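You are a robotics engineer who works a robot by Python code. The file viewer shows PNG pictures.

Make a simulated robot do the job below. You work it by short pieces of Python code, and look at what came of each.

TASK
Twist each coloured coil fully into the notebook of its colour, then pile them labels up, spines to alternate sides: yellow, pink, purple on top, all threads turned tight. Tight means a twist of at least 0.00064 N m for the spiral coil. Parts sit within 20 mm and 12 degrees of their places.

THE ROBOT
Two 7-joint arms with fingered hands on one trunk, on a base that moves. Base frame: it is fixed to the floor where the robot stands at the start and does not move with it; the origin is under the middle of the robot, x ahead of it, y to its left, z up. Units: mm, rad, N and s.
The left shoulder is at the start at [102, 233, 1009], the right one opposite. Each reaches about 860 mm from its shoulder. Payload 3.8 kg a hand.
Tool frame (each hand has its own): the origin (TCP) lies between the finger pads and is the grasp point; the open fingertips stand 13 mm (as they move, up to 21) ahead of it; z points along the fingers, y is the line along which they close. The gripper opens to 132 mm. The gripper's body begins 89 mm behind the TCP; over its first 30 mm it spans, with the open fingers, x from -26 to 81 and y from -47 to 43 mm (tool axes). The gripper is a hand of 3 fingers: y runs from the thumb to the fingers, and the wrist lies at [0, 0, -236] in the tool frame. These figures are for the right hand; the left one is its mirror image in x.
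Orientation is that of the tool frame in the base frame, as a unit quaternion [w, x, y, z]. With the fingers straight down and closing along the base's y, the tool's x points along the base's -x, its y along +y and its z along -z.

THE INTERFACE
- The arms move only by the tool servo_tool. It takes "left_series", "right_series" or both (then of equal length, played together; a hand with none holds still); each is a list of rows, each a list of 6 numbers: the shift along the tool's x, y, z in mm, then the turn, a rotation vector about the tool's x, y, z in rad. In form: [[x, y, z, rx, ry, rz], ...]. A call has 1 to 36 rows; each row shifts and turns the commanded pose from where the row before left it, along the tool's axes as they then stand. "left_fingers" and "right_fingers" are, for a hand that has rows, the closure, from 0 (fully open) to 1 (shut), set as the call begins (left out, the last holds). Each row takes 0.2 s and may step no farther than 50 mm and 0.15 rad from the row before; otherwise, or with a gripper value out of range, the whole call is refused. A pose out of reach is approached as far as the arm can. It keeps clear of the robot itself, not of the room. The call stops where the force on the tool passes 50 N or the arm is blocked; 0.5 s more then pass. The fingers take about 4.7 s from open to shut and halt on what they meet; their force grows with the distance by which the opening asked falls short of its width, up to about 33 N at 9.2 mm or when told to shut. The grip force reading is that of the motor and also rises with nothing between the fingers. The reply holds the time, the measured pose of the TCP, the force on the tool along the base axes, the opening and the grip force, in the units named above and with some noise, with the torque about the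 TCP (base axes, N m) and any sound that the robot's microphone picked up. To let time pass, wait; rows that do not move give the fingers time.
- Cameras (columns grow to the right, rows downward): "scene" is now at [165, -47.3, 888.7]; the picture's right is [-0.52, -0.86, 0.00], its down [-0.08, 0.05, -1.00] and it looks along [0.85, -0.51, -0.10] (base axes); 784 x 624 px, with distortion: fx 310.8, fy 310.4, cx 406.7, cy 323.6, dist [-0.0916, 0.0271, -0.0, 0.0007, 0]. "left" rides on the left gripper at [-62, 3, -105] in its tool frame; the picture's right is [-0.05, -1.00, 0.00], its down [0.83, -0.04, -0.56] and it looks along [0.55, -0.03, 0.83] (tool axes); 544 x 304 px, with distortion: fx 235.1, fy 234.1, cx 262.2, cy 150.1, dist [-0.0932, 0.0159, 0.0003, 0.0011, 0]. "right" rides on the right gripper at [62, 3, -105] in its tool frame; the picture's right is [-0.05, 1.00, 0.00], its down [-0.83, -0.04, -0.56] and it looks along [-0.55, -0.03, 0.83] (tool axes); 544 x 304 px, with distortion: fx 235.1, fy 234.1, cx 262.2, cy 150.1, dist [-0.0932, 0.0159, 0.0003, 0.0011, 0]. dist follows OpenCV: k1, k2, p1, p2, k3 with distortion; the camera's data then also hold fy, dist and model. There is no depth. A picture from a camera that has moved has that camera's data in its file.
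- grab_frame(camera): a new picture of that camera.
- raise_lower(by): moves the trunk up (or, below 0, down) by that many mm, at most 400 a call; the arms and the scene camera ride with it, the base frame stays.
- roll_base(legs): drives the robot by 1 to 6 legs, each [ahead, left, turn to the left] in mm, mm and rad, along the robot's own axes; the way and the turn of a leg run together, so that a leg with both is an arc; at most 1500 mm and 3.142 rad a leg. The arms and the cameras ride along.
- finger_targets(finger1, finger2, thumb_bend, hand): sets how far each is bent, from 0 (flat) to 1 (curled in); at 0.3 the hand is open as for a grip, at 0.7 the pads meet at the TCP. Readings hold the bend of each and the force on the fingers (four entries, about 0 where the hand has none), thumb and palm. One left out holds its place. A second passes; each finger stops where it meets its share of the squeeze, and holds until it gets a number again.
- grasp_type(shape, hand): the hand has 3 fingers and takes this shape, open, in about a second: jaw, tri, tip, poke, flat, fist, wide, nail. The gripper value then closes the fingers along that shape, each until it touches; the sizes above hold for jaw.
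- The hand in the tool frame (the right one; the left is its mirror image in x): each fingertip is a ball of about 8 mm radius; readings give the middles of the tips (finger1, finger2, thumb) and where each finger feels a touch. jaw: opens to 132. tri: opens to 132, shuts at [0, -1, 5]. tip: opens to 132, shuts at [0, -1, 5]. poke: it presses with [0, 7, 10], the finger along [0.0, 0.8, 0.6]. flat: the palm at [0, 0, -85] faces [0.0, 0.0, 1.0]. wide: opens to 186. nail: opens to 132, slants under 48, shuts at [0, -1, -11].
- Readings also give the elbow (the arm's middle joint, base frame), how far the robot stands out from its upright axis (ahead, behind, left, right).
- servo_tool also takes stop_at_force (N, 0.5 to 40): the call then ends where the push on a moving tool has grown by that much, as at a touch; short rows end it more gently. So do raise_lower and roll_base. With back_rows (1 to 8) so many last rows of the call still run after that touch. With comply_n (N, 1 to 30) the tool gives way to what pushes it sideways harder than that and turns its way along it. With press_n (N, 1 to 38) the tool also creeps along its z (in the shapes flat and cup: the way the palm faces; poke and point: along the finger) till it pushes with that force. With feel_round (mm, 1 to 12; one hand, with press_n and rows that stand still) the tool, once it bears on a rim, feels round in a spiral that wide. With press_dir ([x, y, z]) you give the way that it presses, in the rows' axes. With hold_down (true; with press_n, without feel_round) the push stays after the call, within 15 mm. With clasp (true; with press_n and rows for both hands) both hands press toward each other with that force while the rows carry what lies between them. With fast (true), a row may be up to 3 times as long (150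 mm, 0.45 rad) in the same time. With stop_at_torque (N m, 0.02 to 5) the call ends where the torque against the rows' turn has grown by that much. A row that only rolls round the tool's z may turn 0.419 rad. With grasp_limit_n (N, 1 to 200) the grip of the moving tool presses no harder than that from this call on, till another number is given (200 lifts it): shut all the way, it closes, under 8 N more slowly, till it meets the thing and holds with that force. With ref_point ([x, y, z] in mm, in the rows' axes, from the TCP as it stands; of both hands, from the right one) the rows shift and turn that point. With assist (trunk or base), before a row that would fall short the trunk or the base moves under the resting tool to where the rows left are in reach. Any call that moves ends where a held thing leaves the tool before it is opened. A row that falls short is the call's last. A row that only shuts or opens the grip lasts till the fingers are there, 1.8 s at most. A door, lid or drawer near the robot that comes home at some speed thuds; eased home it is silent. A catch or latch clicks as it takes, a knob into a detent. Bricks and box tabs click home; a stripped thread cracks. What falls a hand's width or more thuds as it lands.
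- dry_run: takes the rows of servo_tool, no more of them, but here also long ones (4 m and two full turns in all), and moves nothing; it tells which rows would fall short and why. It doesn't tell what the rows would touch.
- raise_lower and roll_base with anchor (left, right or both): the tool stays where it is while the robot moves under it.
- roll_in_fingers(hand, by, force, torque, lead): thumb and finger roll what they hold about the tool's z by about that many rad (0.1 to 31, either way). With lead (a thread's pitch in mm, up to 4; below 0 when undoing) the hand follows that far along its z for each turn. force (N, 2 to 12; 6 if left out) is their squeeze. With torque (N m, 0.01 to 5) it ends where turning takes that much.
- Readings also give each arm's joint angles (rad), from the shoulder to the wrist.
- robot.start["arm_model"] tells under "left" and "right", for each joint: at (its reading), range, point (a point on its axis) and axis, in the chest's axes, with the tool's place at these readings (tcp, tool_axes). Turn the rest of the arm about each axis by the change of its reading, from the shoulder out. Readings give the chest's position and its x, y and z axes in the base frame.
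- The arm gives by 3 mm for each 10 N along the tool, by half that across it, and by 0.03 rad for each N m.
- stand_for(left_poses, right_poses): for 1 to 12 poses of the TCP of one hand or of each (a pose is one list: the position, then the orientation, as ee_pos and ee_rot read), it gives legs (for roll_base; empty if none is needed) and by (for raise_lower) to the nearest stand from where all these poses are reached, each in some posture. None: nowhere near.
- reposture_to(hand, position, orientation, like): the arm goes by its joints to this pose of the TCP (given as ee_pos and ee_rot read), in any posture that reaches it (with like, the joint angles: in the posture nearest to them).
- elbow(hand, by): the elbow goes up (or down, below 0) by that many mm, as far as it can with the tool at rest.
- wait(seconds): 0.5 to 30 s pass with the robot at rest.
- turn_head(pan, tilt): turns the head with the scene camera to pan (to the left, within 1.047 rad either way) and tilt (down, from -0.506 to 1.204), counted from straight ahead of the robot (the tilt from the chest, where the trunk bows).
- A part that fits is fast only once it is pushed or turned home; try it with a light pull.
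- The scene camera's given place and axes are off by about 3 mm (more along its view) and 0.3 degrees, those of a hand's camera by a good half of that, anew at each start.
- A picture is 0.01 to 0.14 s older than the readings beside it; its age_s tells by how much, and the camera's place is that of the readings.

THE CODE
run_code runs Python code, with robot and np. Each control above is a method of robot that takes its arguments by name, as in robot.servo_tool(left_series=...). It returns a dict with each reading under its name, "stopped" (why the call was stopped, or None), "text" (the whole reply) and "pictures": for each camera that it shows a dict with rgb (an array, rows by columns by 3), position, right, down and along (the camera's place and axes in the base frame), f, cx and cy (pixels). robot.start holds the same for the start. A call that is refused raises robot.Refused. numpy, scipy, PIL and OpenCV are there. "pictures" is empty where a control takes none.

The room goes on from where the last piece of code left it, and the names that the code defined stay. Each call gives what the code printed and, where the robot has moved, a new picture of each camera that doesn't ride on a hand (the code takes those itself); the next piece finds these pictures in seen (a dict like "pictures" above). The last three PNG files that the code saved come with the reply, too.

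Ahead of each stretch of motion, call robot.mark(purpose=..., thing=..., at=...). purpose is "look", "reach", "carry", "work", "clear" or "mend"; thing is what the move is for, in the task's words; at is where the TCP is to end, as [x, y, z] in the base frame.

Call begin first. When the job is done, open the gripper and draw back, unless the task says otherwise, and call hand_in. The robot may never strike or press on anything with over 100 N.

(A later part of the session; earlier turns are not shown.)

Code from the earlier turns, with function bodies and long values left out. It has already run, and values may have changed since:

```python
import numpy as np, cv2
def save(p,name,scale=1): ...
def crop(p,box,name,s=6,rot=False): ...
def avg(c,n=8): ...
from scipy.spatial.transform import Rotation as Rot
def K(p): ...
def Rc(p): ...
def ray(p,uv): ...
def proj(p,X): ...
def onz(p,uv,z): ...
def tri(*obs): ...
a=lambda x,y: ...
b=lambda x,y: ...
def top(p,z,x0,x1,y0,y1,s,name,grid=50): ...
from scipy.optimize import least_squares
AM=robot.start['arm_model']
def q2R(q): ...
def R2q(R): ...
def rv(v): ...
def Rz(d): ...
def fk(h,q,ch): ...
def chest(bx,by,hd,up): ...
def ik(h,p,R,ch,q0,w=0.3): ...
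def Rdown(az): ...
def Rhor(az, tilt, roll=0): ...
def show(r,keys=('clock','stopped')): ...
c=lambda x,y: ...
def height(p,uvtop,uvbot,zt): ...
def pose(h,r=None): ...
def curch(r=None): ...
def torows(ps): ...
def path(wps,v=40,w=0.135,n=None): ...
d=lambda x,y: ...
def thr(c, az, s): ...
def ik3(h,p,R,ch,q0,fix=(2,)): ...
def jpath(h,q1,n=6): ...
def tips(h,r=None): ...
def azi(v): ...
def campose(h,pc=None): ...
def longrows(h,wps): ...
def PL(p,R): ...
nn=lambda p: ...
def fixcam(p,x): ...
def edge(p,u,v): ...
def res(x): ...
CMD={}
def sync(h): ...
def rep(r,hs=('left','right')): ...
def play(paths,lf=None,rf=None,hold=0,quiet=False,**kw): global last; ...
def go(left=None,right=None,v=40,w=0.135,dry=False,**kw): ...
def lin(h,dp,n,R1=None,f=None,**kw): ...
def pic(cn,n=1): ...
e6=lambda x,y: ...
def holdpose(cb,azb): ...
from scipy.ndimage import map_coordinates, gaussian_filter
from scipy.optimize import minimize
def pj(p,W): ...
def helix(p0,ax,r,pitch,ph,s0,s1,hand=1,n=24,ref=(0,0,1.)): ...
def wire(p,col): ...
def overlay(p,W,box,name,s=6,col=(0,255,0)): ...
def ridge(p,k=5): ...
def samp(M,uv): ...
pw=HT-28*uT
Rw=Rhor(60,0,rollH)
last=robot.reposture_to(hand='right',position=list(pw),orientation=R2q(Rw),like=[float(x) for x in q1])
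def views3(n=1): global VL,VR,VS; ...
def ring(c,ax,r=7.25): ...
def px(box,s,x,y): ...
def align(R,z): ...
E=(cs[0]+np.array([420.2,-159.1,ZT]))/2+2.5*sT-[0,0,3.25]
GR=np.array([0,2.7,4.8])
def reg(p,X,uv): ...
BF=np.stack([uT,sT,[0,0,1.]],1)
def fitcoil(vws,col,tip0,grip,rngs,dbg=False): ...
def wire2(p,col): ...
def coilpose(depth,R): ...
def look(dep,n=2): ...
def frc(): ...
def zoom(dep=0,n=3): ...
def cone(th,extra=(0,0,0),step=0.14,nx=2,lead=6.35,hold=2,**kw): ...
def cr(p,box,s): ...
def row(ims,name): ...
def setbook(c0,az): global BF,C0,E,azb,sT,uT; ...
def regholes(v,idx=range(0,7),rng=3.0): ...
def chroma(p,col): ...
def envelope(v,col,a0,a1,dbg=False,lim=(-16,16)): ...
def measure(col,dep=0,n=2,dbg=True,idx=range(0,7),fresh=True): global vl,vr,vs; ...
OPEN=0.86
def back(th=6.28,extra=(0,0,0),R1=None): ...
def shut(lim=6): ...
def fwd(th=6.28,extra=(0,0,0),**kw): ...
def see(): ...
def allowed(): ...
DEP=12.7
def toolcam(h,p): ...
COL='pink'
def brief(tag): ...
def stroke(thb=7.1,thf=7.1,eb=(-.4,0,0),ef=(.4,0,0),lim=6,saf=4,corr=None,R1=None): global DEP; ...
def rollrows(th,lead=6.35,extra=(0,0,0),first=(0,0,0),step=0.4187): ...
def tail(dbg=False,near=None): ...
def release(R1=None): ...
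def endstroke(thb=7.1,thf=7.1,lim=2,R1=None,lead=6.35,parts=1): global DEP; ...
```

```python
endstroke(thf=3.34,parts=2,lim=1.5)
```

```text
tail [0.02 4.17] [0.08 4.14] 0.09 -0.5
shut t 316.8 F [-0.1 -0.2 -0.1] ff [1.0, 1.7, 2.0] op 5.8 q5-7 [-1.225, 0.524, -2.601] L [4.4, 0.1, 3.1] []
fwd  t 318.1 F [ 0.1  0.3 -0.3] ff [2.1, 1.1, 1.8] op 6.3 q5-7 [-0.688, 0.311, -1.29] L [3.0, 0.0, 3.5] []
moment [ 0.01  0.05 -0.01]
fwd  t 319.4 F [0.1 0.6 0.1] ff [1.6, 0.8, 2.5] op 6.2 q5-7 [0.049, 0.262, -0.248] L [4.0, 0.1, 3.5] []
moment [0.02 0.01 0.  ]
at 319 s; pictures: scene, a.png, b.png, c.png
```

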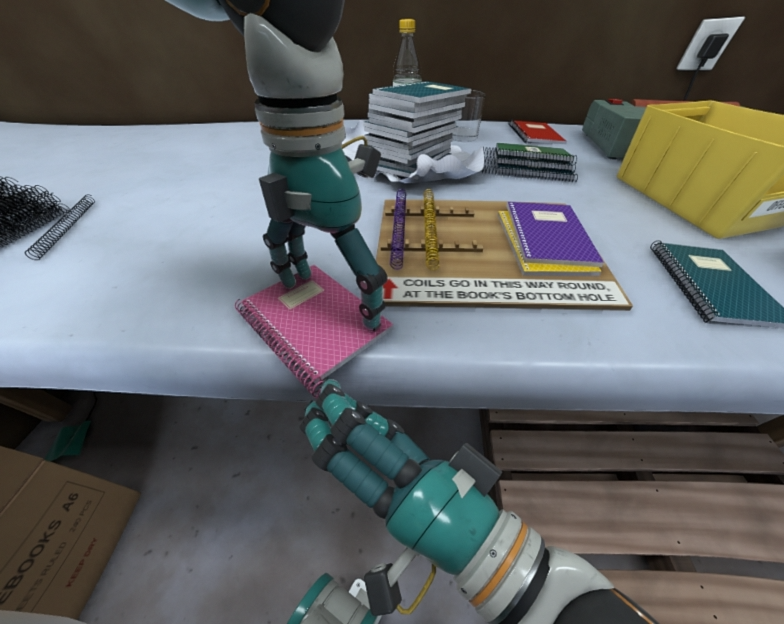

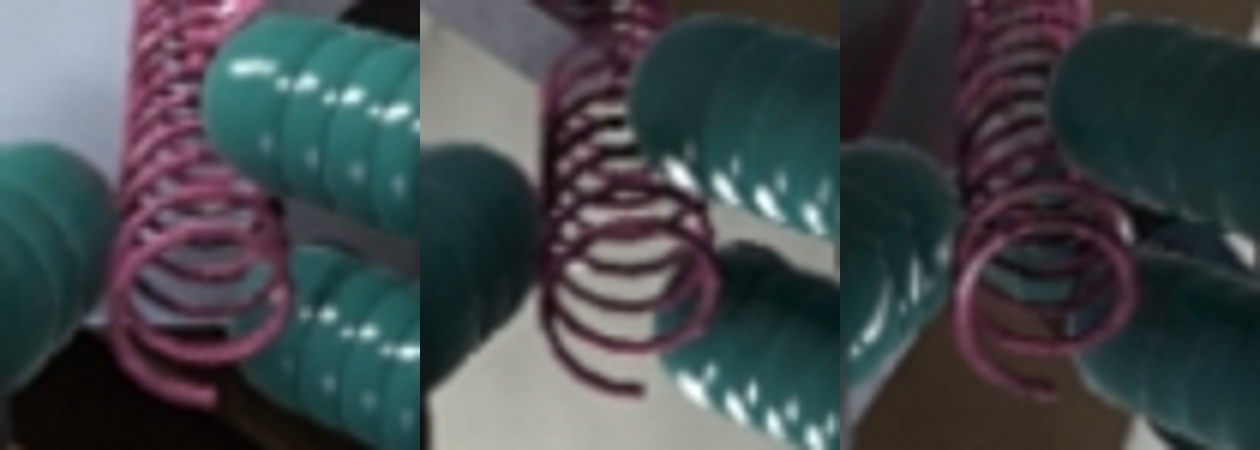

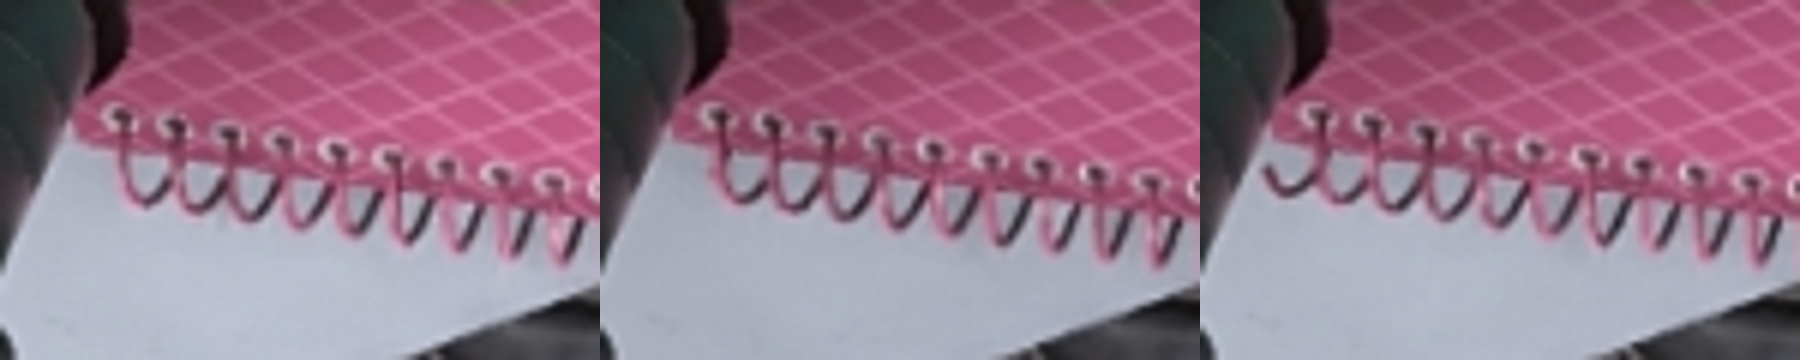

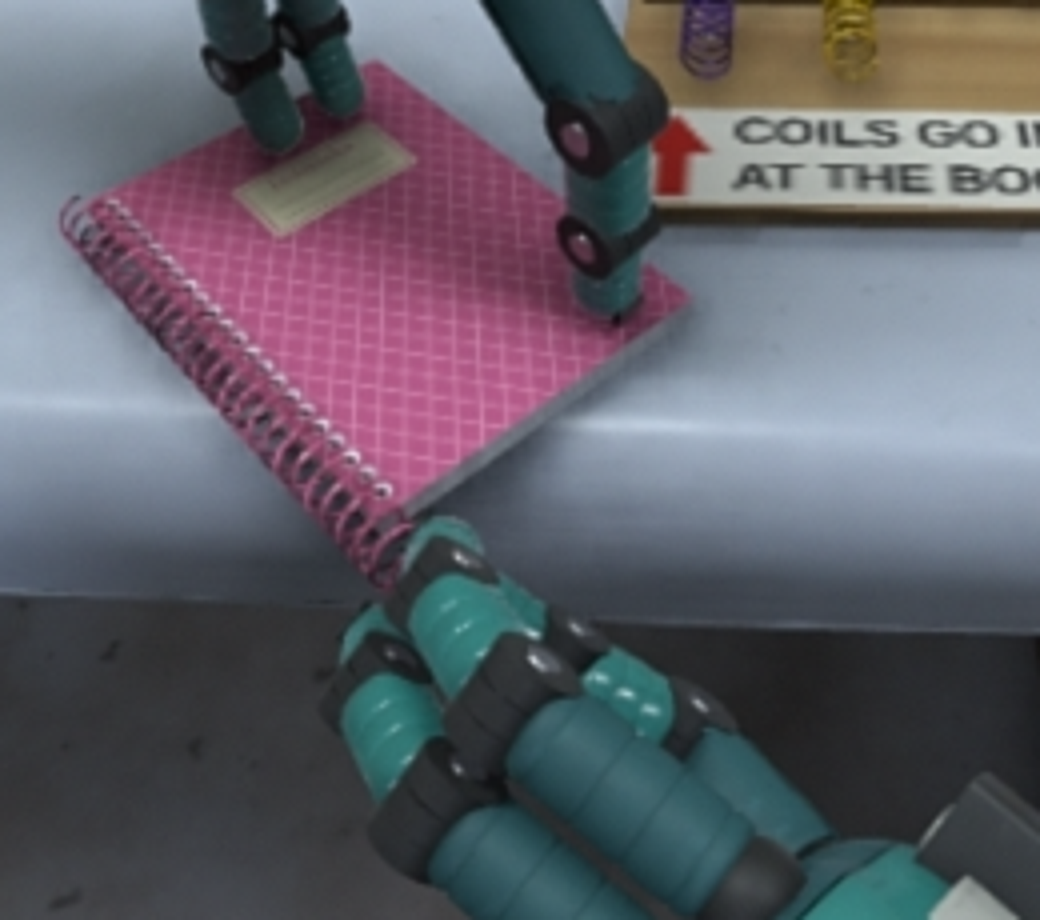

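```python
pr=pic('right'); pl=pic('left')
row([cr(pr,(235,95,305,170),6),cr(pl,(130,170,230,230),6)],'a.png')
save(pr,'r.png',2); save(pl,'l.png',2)
print(last['text'] if isinstance(last,dict) and 'text' in last else last)
```

```text
clock: 319.4
left_ee_pos: [526.2, -133.1, 781.8]
left_ee_rot: [-0.026, 0.223, 0.974, 0.013]
left_wrist_force: [0.5, -0.5, 7.1]
left_still pressing with: 7
left_moment: [0.02, -0.08, 0.1]
left_opening: 98.7
left_grip_force: 0.1
left_shape: wide
left_bend: [0.4, 0.4, 0.4]
left_finger forces: [4.0, 0.1, 0.0, 0.0, 3.5, 0.0]
left_fingertips: [[-12.2, 57.6, 6.7], [12.2, 58.0, 5.4], [-0.3, -57.9, 5.0]]
left_touch: [[-12.6, 61.1, 13.7], -, [-1.4, -63.1, 12.7]]
left_joint angles: [1.178, 1.265, -1.388, 2.215, -1.901, 1.267, -0.346]
left_elbow: [545.6, 137.4, 1128.8]
right_ee_pos: [411.3, -176.3, 766.7]
right_ee_rot: [0.375, 0.008, 0.708, 0.599]
right_wrist_force: [-0.5, 0.4, 0.1]
right_moment: [0.0, 0.02, 0.0]
right_opening: 6.2
right_grip_force: 1.5
right_shape: tip
right_bend: [0.67, 0.67, 0.69]
right_finger forces: [1.6, 0.8, 0.0, 0.1, 2.5, 0.1]
right_fingertips: [[11.8, 12.1, 6.1], [-12.7, 12.6, 5.3], [-0.3, -12.3, 4.5]]
right_touch: [[6.7, 8.4, 5.3], [-7.5, 8.5, 4.4], [0.1, -5.1, 5.7]]
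right_joint angles: [0.476, 0.452, -1.278, 1.674, 0.049, 0.262, -0.248]
right_elbow: [104.6, -592.5, 867.9]
right joints allow a turn about the tool's z of: [4.189, -3.665]
trunk travel left (down, up): [-459.0, 22.0]
robot x, y, heading: [133.5, -226.5, -0.412]
stands out: [418.0, 280.0, 568.0, 411.0]
chest position: [133.2, -227.3, 1164.1]
chest axes: [[0.893, -0.3903, -0.2243], [0.4005, 0.9163, 0.0001], [0.2055, -0.0899, 0.9745]]
head pan, tilt: [0.602, 0.848]
stops so far: 1
at 319 s; pictures: a.png, r.png, l.png
```

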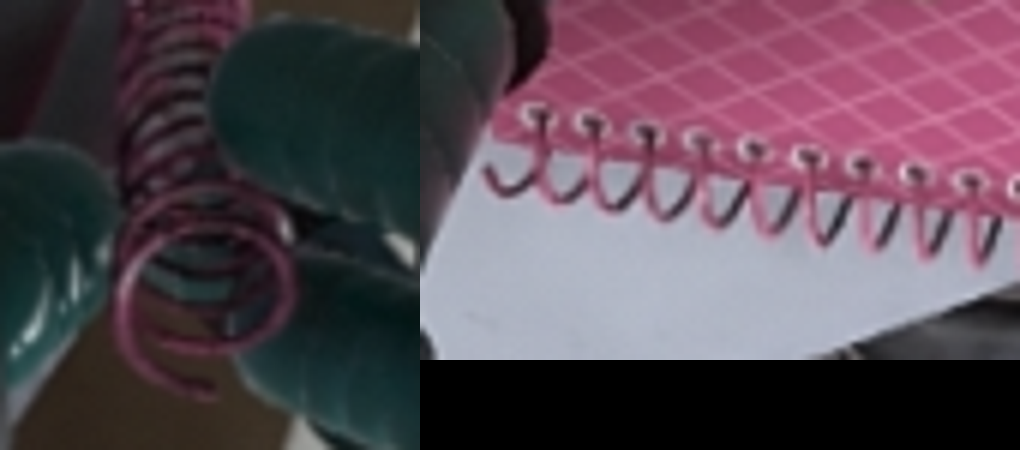

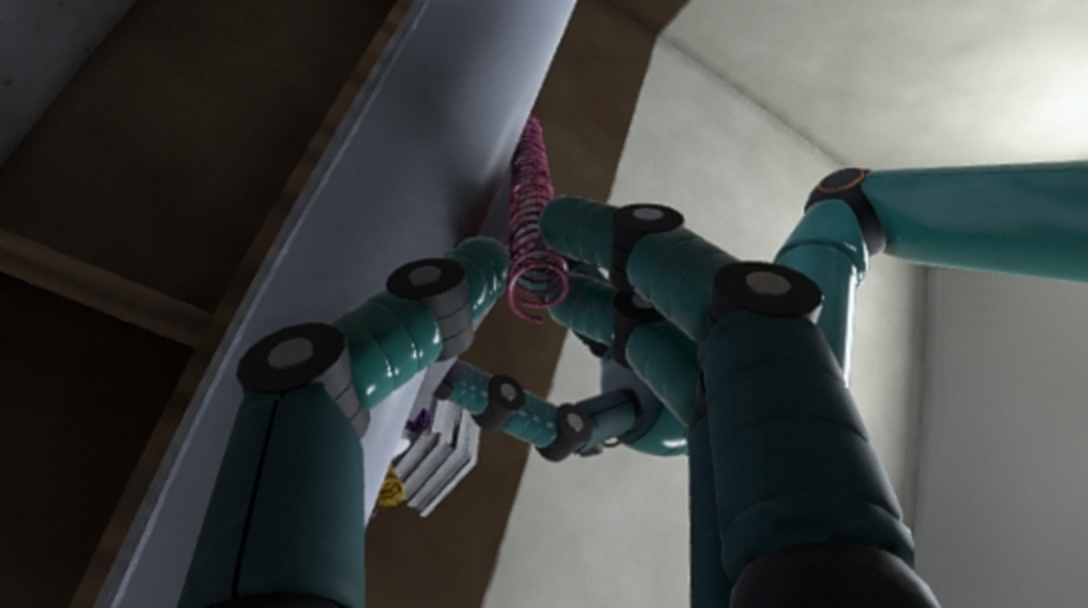

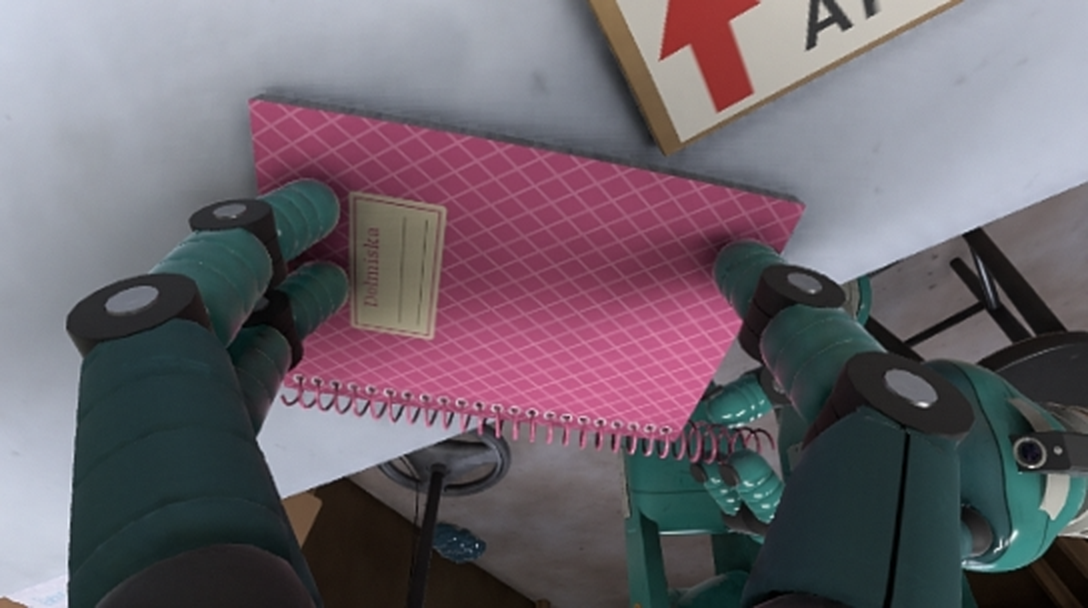

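```python
robot.mark(purpose='work',thing='pink coil',at=[413,-173,767])
A_=[cr(pic('right'),(235,95,305,170),6)]; B_=[cr(pic('left'),(130,170,200,230),6)]
ok=True
for k in range(2):
    ok=ok and play({'right':rollrows(1.67,6.35)},quiet=True,stop_at_force=4); brief('fwd ')
    A_.append(cr(pic('right'),(235,95,305,170),6)); B_.append(cr(pic('left'),(130,170,200,230),6))
row(A_,'a.png'); row(B_,'b.png'); crop(pic('scene'),(220,250,480,480),'c.png',4); print(ok,allowed())
```

```text
fwd  t 320.7 F [0.2 0.8 0. ] ff [1.1, 1.2, 2.5] op 6.3 q5-7 [0.845, 0.346, 0.757] L [4.1, 0.0, 2.4] []
fwd  t 322.0 F [ 1.1 -1.2  0.5] ff [1.8, 1.0, 2.0] op 6.2 q5-7 [1.272, 0.543, 2.154] L [4.4, 0.0, 3.1] []
True (0.873, -6.283)
at 322 s; pictures: scene, a.png, b.png, c.png
```

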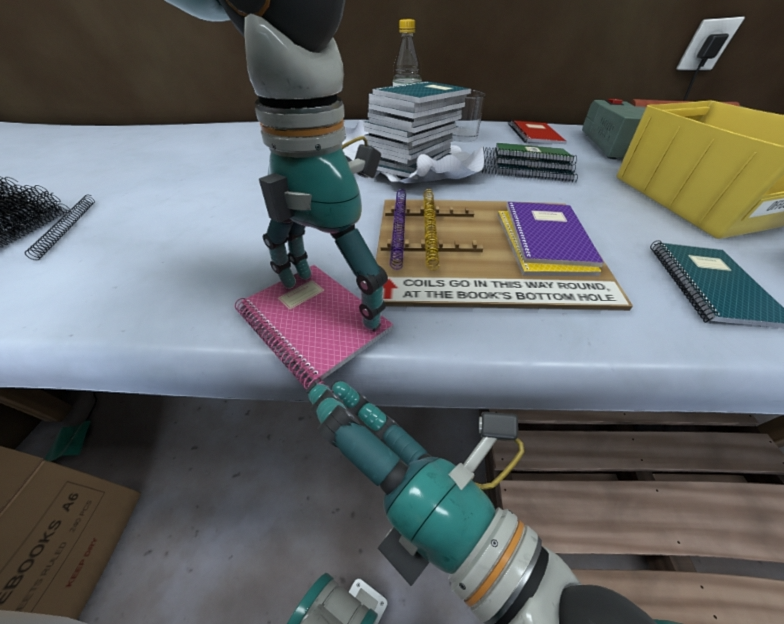

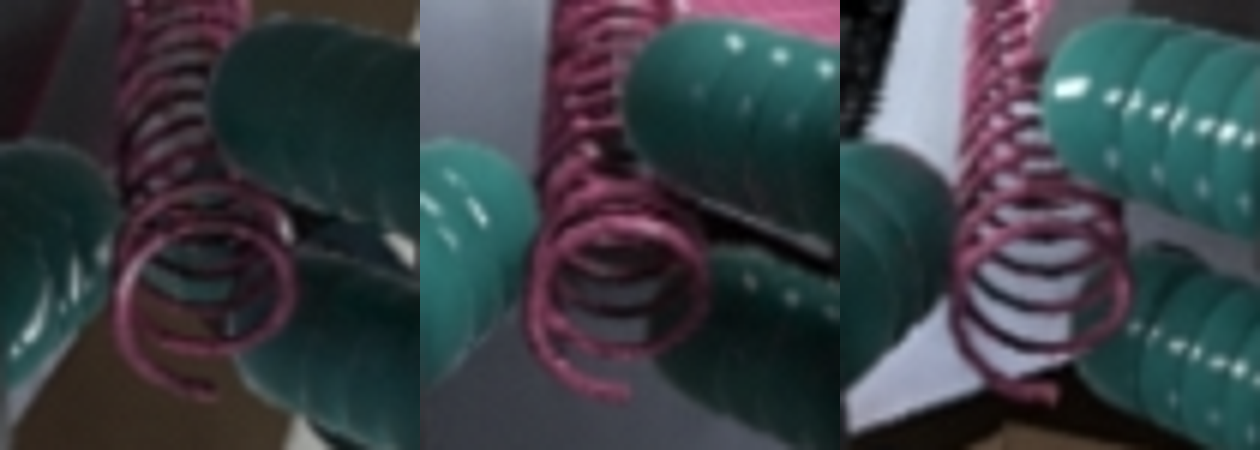

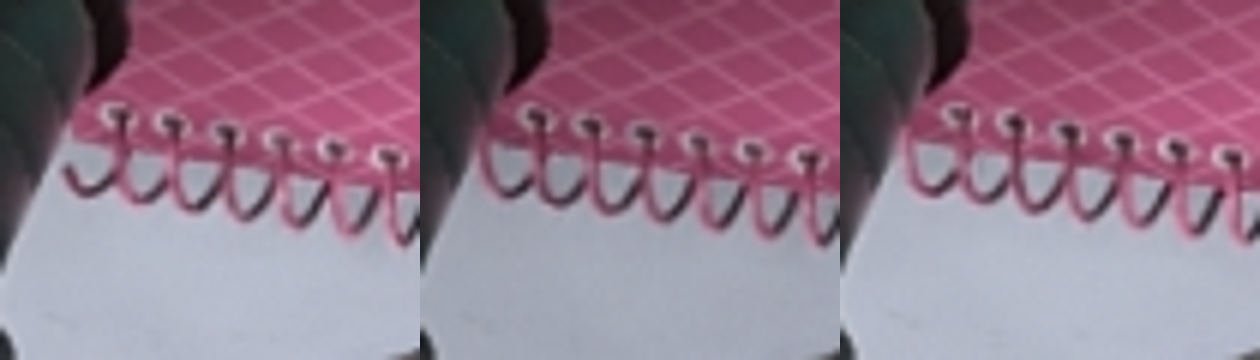

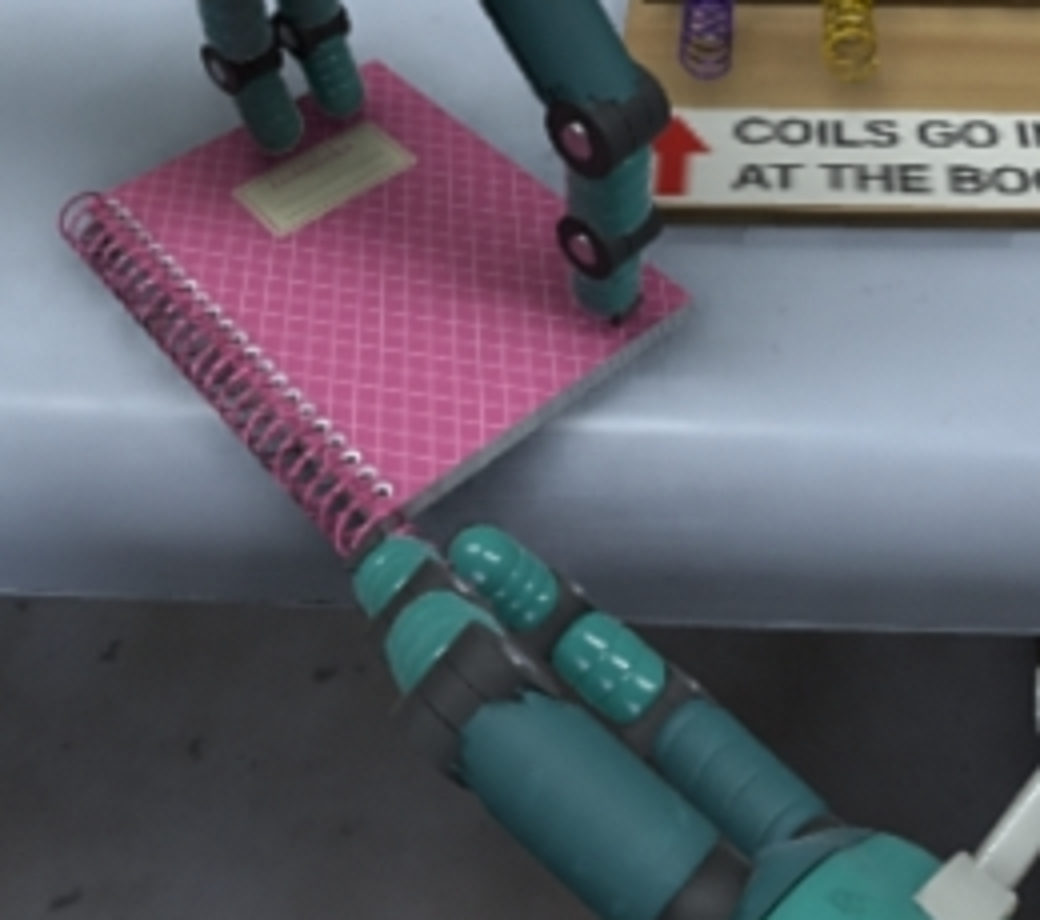

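```python
ps=pic('scene',6)
crop(ps,(635,225,784,340),'a.png',7); crop(ps,(470,110,600,195),'b.png',8)
p,R=CMD['right']; print(BF.T@(p+R@GR-E))
```

```text
[-22.04  -1.78   3.71]
at 322 s; pictures: a.png, b.png
```

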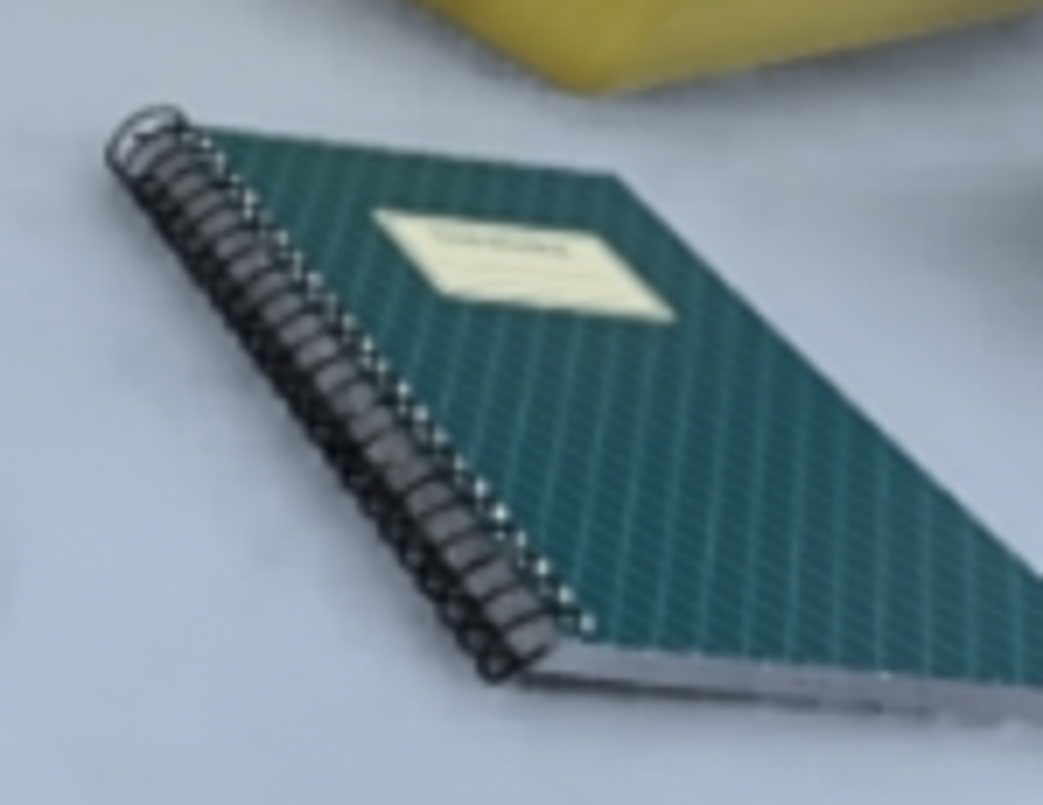

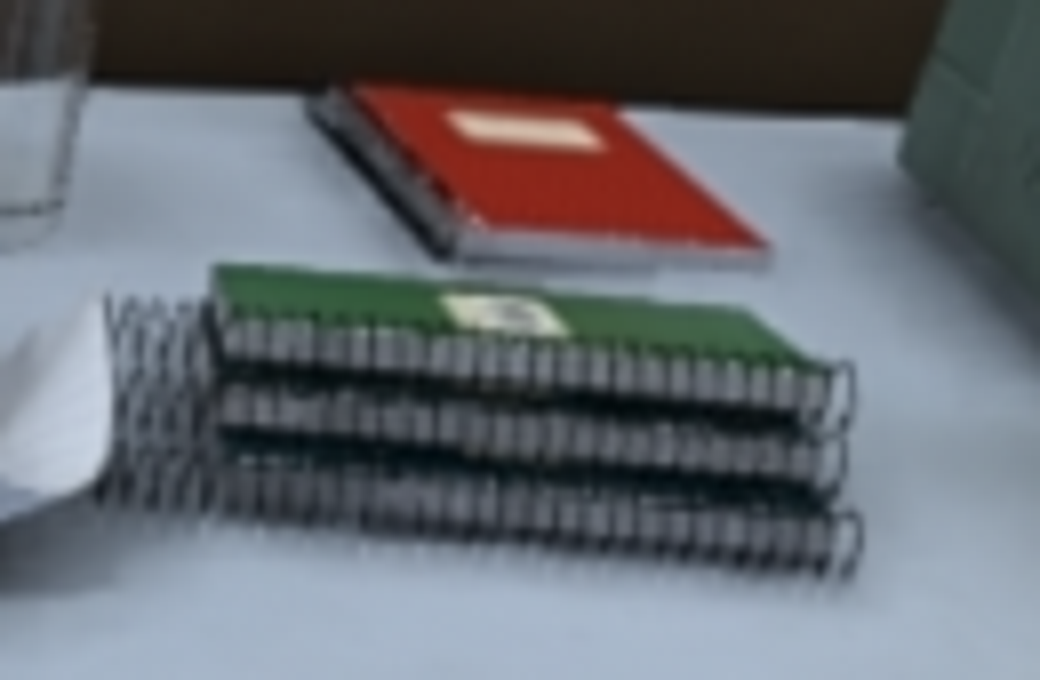

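```python
def endstroke(thb=7.1,thf=7.1,lim=2,R1=None,lead=6.35,parts=1,eb=-.5):
    global DEP,A_,B_
    ok,corr=release(R1)
    A_=[cr(pic('right'),(245,95,295,170),5)]; B_=[cr(pic('scene'),(225,285,275,335),5)]
    ok=ok and play({'right':rollrows(-thb,0,(eb,0,0),corr)},quiet=True)
    p,R=CMD['right']; ok=ok and play({'right':[(p,R)]*2},rf=1.0,grasp_limit_n=lim,quiet=True); brief('shut')
    if ok and last['right_finger forces'][4]<0.5*lim: play({'right':[(p,R)]*4},quiet=True); brief('shut')
    A_+=[cr(pic('right'),(245,95,295,170),5)]; B_+=[cr(pic('scene'),(225,285,275,335),5)]
    for k in range(parts):
        ok=ok and play({'right':rollrows(thf/parts,lead,(.5/parts,0,0))},quiet=True,stop_at_force=4); brief('fwd '); print('moment',BF.T@np.array(last['right_moment']))
        A_.append(cr(pic('right'),(245,95,295,170),5)); B_.append(cr(pic('scene'),(225,285,275,335),5))
    row(A_,'a.png'); row(B_,'b.png'); crop(pic('scene'),(220,250,480,480),'c.png',4); return ok
print(endstroke(thb=6.68,thf=5.0,lim=1.5,parts=2,eb=-3.5), allowed())
```

```text
tail [-0.46  3.64] [0.15 3.9 ] 0.11 -0.2
shut t 328.4 F [ 0.1 -0.5  0.2] ff [1.5, 1.0, 0.8] op 9.3 q5-7 [-1.225, 0.529, -2.608] L [1.6, 0.8, 4.5] []
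fwd  t 330.1 F [ 0.9  0.6 -0.5] ff [1.3, 0.7, 1.0] op 9.6 q5-7 [-0.328, 0.265, -0.761] L [2.3, 0.8, 3.9] []
moment [-0.02 -0.   -0.02]
fwd  t 331.8 F [-0.6 -0.1  0.1] ff [0.8, 1.5, 1.1] op 9.5 q5-7 [0.829, 0.34, 0.757] L [2.7, 1.1, 2.8] []
moment [-0.02  0.01  0.02]
True (2.443, -5.411)
at 332 s; pictures: scene, a.png, b.png, c.png
```

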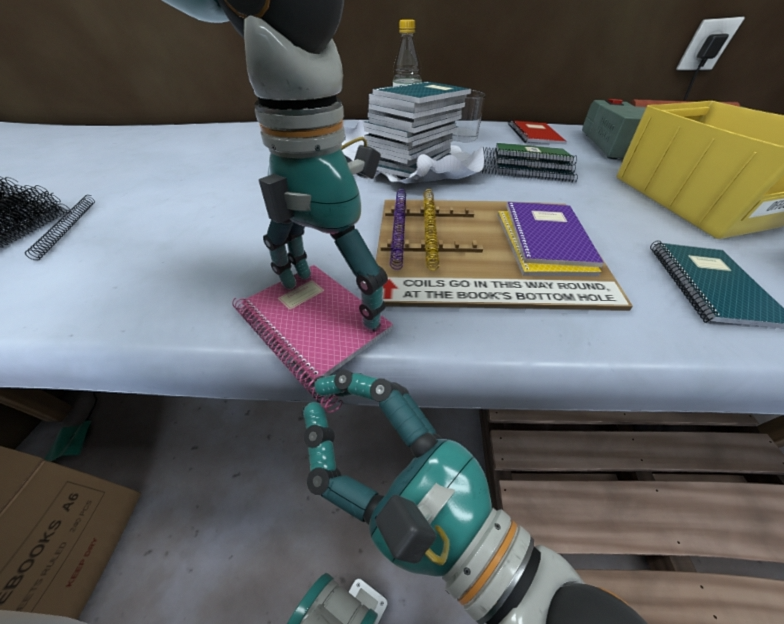

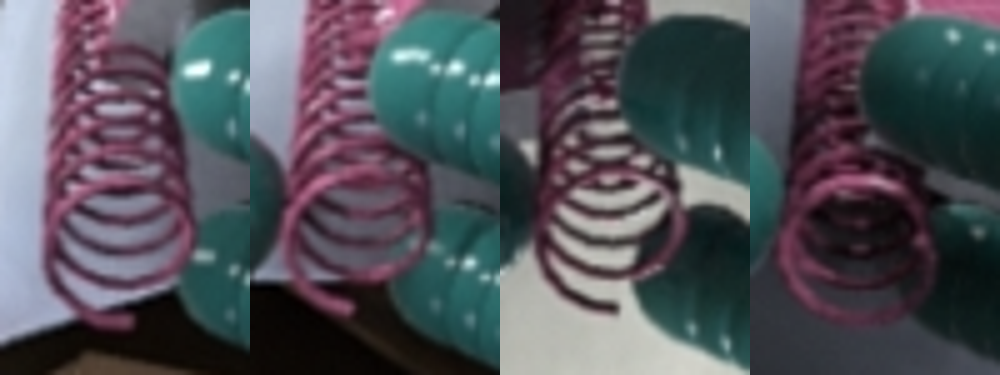

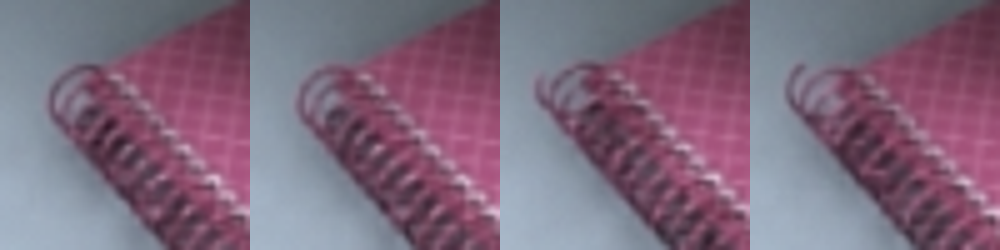

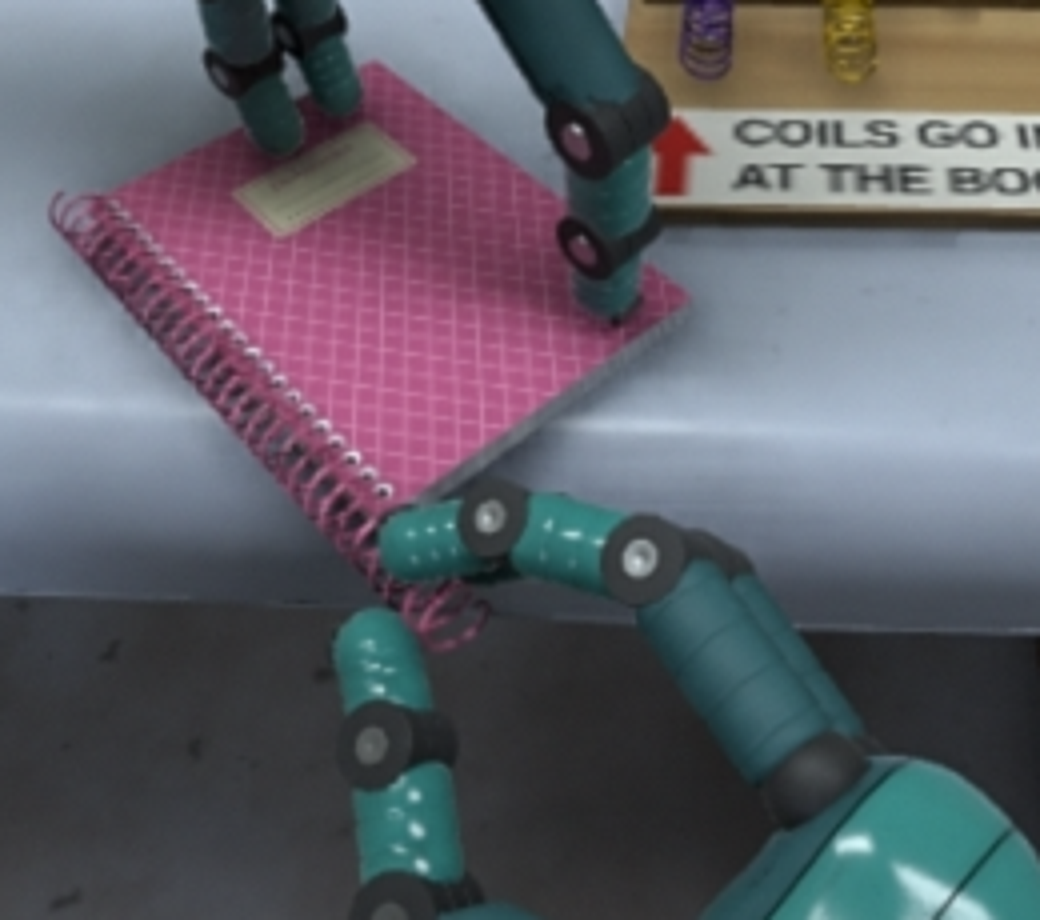

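```python
def snap(): return cr(pic('right'),(245,95,295,170),5), cr(pic('scene',3),(225,285,275,335),7)
s0=snap()
ok=play({'right':rollrows(1.25,0)},quiet=True,stop_at_force=4); brief('fwd ')
s1=snap(); row([s0[0],s1[0],s0[1],s1[1]],'a.png'); print(ok); print(last['text'])
```

```text
fwd  t 332.9 F [-0.9 -1.1  0. ] ff [1.5, 0.8, 1.0] op 9.7 q5-7 [1.196, 0.492, 1.766] L [4.0, 0.0, 2.9] []
True
clock: 332.9
left_ee_pos: [526.2, -132.8, 781.3]
left_ee_rot: [-0.027, 0.225, 0.974, 0.013]
left_wrist_force: [1.2, 0.5, 6.9]
left_still pressing with: 7
left_moment: [0.02, -0.1, -0.02]
left_opening: 98.5
left_grip_force: 0.1
left_shape: wide
left_bend: [0.4, 0.4, 0.4]
left_finger forces: [4.0, 0.0, 0.0, 0.1, 2.9, 0.0]
left_fingertips: [[-12.0, 57.0, 5.6], [12.0, 58.1, 5.8], [-0.5, -58.2, 4.1]]
left_touch: [[-14.1, 60.9, 13.2], -, [-3.5, -64.8, 13.6]]
left_joint angles: [1.176, 1.265, -1.388, 2.215, -1.902, 1.267, -0.347]
left_elbow: [542.7, 135.7, 1126.7]
right_ee_pos: [411.4, -168.1, 770.5]
right_ee_rot: [-0.553, 0.703, 0.076, 0.441]
right_wrist_force: [0.5, -1.3, 0.0]
right_moment: [0.01, -0.02, 0.02]
right_opening: 9.7
right_grip_force: 1.9
right_shape: tip
right_bend: [0.68, 0.67, 0.67]
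right_finger forces: [1.5, 0.8, 0.0, 0.1, 1.0, 0.1]
right_fingertips: [[12.1, 11.0, 4.9], [-12.5, 12.5, 5.3], [-1.4, -14.7, 4.2]]
right_touch: [[5.5, 7.6, 5.6], [-7.0, 7.2, 4.6], [0.7, -6.8, 4.4]]
right_joint angles: [0.817, 0.468, -1.686, 1.681, 1.196, 0.492, 1.766]
right_elbow: [198.9, -618.0, 910.3]
right joints allow a turn about the tool's z of: [1.222, -6.283]
trunk travel left (down, up): [-459.0, 22.0]
robot x, y, heading: [133.5, -226.5, -0.412]
stands out: [418.0, 280.0, 568.0, 401.0]
chest position: [133.1, -227.4, 1164.3]
chest axes: [[0.8931, -0.3904, -0.2234], [0.4006, 0.9163, 0.0002], [0.2046, -0.0897, 0.9747]]
head pan, tilt: [0.602, 0.848]
stops so far: 1
at 333 s; pictures: scene, a.png
```

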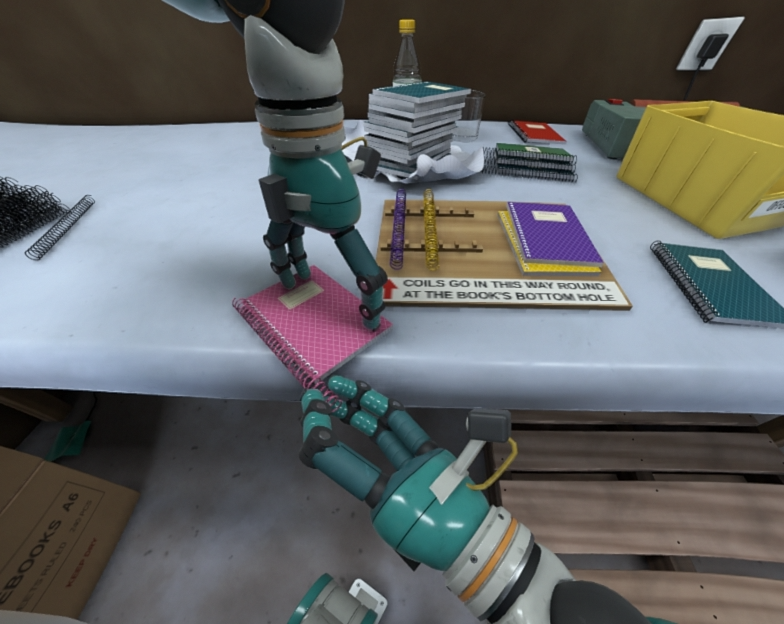

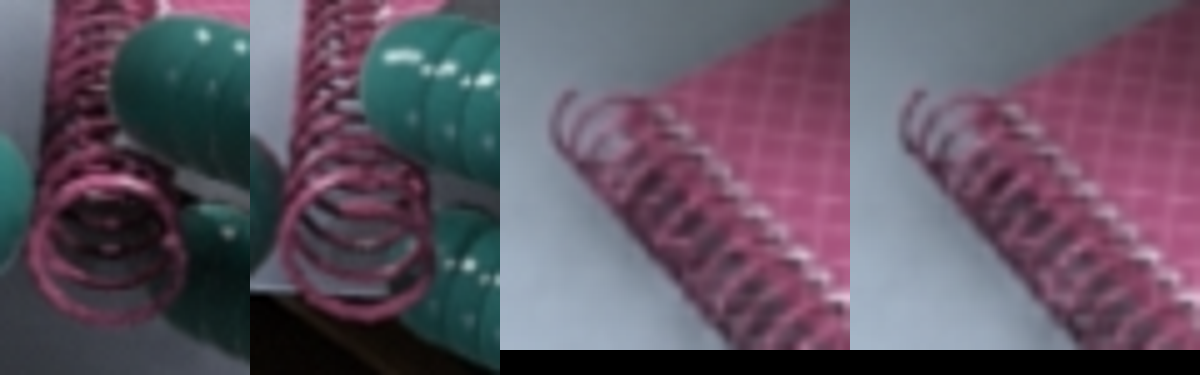

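```python
views3(4); PINK_TIGHT_VS=VS; PINK_TIGHT_VL=VL
save(VL,'l.png',3)
```

```text
at 333 s; pictures: l.png
```

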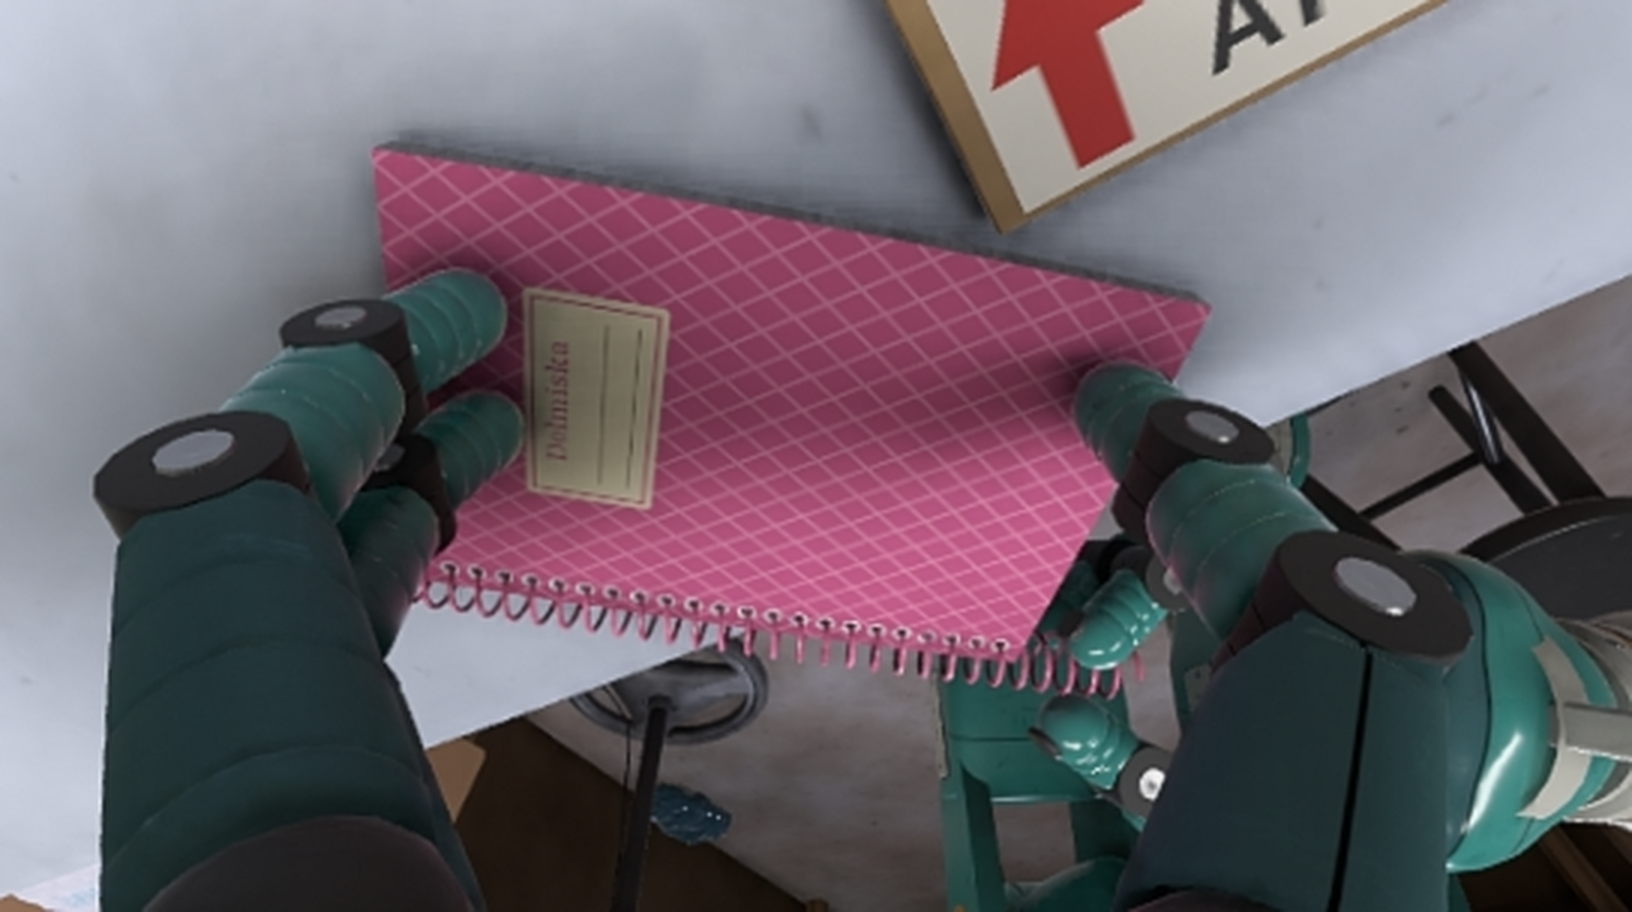

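```python
bx=(220,250,480,480)
for nm,a_,b_ in [('TF',(373,151),(376,62)),('BF',(1212,308),(692,296)),('H1',(1000,645),(385,490)),('H22',(449,569),(108,208))]:
    X,e=tri((VL,d(*a_)),(VS,px(bx,4,*b_))); print(nm,X,e,nn(X)); globals()['c'+nm]=X
print(azi(cTF-cBF),azi(cH22-cH1),np.linalg.norm(cTF-cBF),np.linalg.norm(cH22-cH1))
print(tips('left'))
print(AM['left']['range'])
q=np.array(last['left_joint angles']); ch=curch()
def trace(h,q,wps,ch=None,pr=True):
    ch=ch or curch(); q=np.array(q,float); rg=np.array(AM[h]['range'])
    for i in range(len(wps)-1):
        for p,R in path([wps[i],wps[i+1]])[1:]:
            q0=q.copy()
            def f(x):
                pp,RR,_=fk(h,x,ch); return np.r_[pp-p,200*cv2.Rodrigues(RR@R.T)[0].ravel(),1.0*(x-q0)]
            s=least_squares(f,np.clip(q0,rg[:,0]+1e-3,rg[:,1]-1e-3),bounds=(rg[:,0],rg[:,1]),max_nfev=8); q=s.x
        if pr: print(wps[i+1][0],round(azi(wps[i+1][1][:,1])),q.round(2),np.linalg.norm(s.fun[:6]).round(1))
    return q
q1=trace('left',q,[CMD['left'],((500,-116,774),Rdown(147))])
trace('left',q1,[((500,-116,774),Rdown(147)),((600,200,774),Rdown(98)),((600,200,774),Rdown(8)),((570,-50,780),Rdown(-33)),((570,-50,780),Rdown(-82)),((695,-380,790),Rdown(-79))])
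```

```text
TF [588.85 -84.92 766.56] [0.5, 0.5] 157.4474990909522
BF [ 508.83 -205.83  768.59] [0.1, 0.1] 61.52821982299412
H1 [ 435.69 -150.28  772.5 ] [0.5, 0.5] -3.260677972541771
H22 [508.41 -37.99 771.57] [0.3, 0.3] 84.23081715583947
56.499980710685875 57.07318368275377 145.00494394535627 133.77827251835285
[[ 561.72  -86.63  775.76]
 [ 540.66  -75.13  776.98]
 [ 500.91 -185.15  776.41]]
[[-1.15192, 2.96706], [-0.40143, 2.56563], [-2.56563, 2.56563], [0.03491, 2.51327], [-2.86234, 2.86234], [-2.00713, 2.00713], [-3.00197, 3.00197]]
(500, -116, 774) 147 [ 0.7   1.21 -0.91  2.33 -2.1   1.48  1.05] 0.0
(600, 200, 774) 98 [ 0.11  1.89 -0.74  1.78 -1.33  0.68 -0.99] 0.0
(600, 200, 774) 8 [ 0.05  1.89 -0.69  1.78 -1.34  0.68 -2.57] 0.0
(570, -50, 780) -33 [ 0.56  1.38 -0.72  2.16 -1.95  1.34 -2.41] 0.0
(570, -50, 780) -82 [ 1.92  1.38 -2.43  2.16 -1.84  0.65 -3.  ] 0.0
(695, -380, 790) -79 [ 1.67  0.58 -1.71  1.23 -1.57  1.1  -3.  ] 29.6
at 333 s; pictures: none, as the robot has not moved
```

```python
def pad(L,R_,l0=0,r0=0):
    L=[L[0]]*l0+list(L); R_=[R_[0]]*r0+list(R_); n=max(len(L),len(R_))
    return {'left':L+[L[-1]]*(n-len(L)),'right':R_+[R_[-1]]*(n-len(R_))}
def retreat():
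    p,R=CMD['right']; g=p+R@GR; z=R[:,2]
    ps=[(p,R),(p-5*z,R),(p-16*z,R),(p-26*z,R)]
    Rt=align(Rw,z); a=Rot.from_matrix(R.T@Rt).as_rotvec()[2]
    q=last['right_joint angles']; want=(-0.91*0.9-1.88)-(0.9*q[4]+q[6])
    a+=2*np.pi*np.round((want-a)/2/np.pi); print('roll back',a,want)
    rest=np.clip(a,-0.7,0.7); a1=a-rest; n=int(np.ceil(abs(a1)/0.4187))
    for i in range(1,n+1):
        Ri=R@rv([0,0,a1*i/n]); ps.append((g-(26+0.8*i)*z-Ri@GR,Ri))
    return ps+path([ps[-1],(pw,Rw)])[1:]
def boundgrip(fm,az,z=773.2,tilt=1.3):
    # fm: middle of the fore-edge; fingers on the coil, a little higher than the thumb
    R=Rdown(az+90); 
    R1=R@rv([np.radians(tilt),0,0])
    if R1[2,1]<0: R1=R@rv([-np.radians(tilt),0,0])
    p=np.array([fm[0],fm[1],z])+Rz(az)@[-1,52.7,0]; return p,R1
fm=(cTF+cBF)/2; gp,gR=boundgrip(fm,56.8); print(gp,gR,pw,Rw)
PR=retreat(); pl_,Rl_=CMD['left']
PL=path([CMD['left'],(pl_+[0,0,17],Rl_),(gp+[0,0,27],gR)],v=14)
PP=pad(PL,PR,l0=1); print(len(PL),len(PR))
print(robot.dry_run(**{h+'_series':torows(x) for h,x in PP.items()})['text'])
```

```text
[ 504.2  -117.35  773.2 ] [[-0.55 -0.84 -0.02]
 [-0.84  0.55  0.01]
 [ 0.    0.02 -1.  ]] [ 430.   -328.92  842.  ] [[ 0.86  0.12  0.5 ]
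 [-0.49 -0.07  0.87]
 [ 0.14 -0.99  0.  ]]
roll back -5.637056002556729 -5.541399999999999
14 23
every row is in reach
left fingertips at the last pose, as now bent (base frame): [[463.0, -76.0, 794.0], [449.0, -95.0, 794.0], [553.0, -149.0, 792.0]]
right fingertips at the last pose, as now bent (base frame): [[448.0, -321.0, 834.0], [428.0, -310.0, 828.0], [435.0, -315.0, 857.0]]
at 333 s; pictures: scene
```

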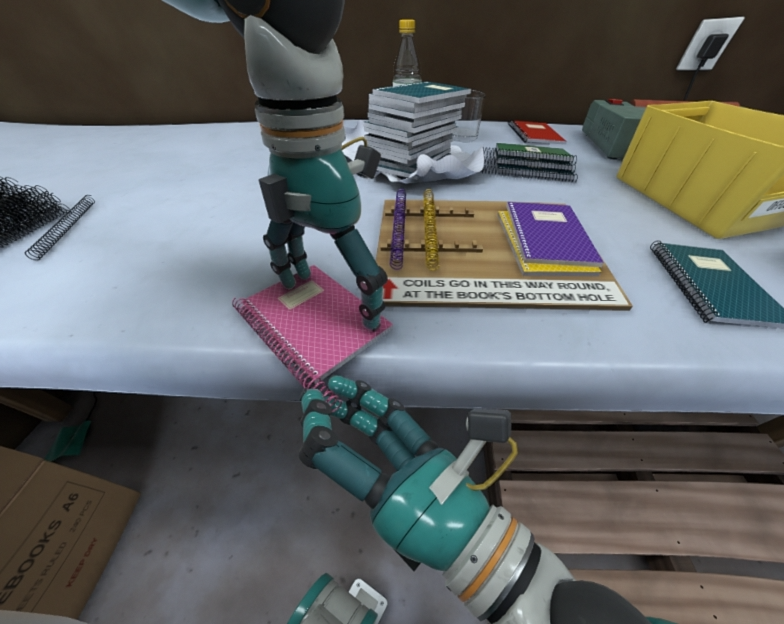

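```python
robot.mark(purpose='clear',thing='pink coil',at=[float(x) for x in pw])
p,R=CMD['right']; ok=play({'right':[(p,R)]*3},rf=0.78,quiet=True); brief('open')
s2=snap()
robot.mark(purpose='reach',thing='pink notebook',at=[float(x) for x in gp])
ok=ok and play(PP)
sync('left'); views3(3); row([s1[1],s2[1],cr(VS,(225,285,275,335),7)],'a.png'); save(VL,'l.png',3)
```

```text
open t 334.3 F [-0.1 -0.2  0.2] ff [0.0, 0.0, 0.0] op 28.9 q5-7 [1.194, 0.49, 1.761] L [3.9, 0.0, 3.6] []
t 339.1 ["left joints allow a turn about the tool's z of: [4.189, -1.92]", "right joints allow a turn about the tool's z of: [6.283, -1.396]"]
  left ee_pos: [505.9, -117.2, 796.2]; wrist_force: [-0.5, 0.0, -0.6]; moment: [0.0, 0.0, 0.03]; opening: 98.5; grip_force: 0.0; bend: [0.4, 0.4, 0.4]; finger forces: [0.0, 0.1, 0.1, 0.1, 0.0, 0.0]; fingertips: [[-12.0, 57.0, 5.6], [12.0, 58.1, 5.8], [-0.4, -59.1, 4.5]]; joint angles: [1.052, 1.333, -1.257, 2.353, -1.962, 1.314, 1.14]; elbow: [526.4, 164.7, 1121.9]
   meas-cmd [ 1.7   0.15 -4.  ] [ 0.12  0.02 -0.08]
  right ee_pos: [432.6, -321.2, 841.8]; wrist_force: [0.2, -0.7, -0.3]; moment: [0.01, 0.0, 0.04]; opening: 29.3; grip_force: 0.1; bend: [0.61, 0.61, 0.61]; finger forces: [0.0, 0.0, 0.0, 0.1, 0.0, 0.0]; fingertips: [[12.2, 21.7, 5.1], [-11.7, 22.9, 5.1], [1.2, -23.6, 4.3]]; joint angles: [0.332, 0.667, -0.766, 1.888, -0.895, 0.572, -1.881]; elbow: [48.5, -646.5, 891.0]
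   meas-cmd [ 2.6   7.72 -0.2 ] [-0.02  0.24 -0.07]
at 339 s; pictures: scene, a.png, l.png
```

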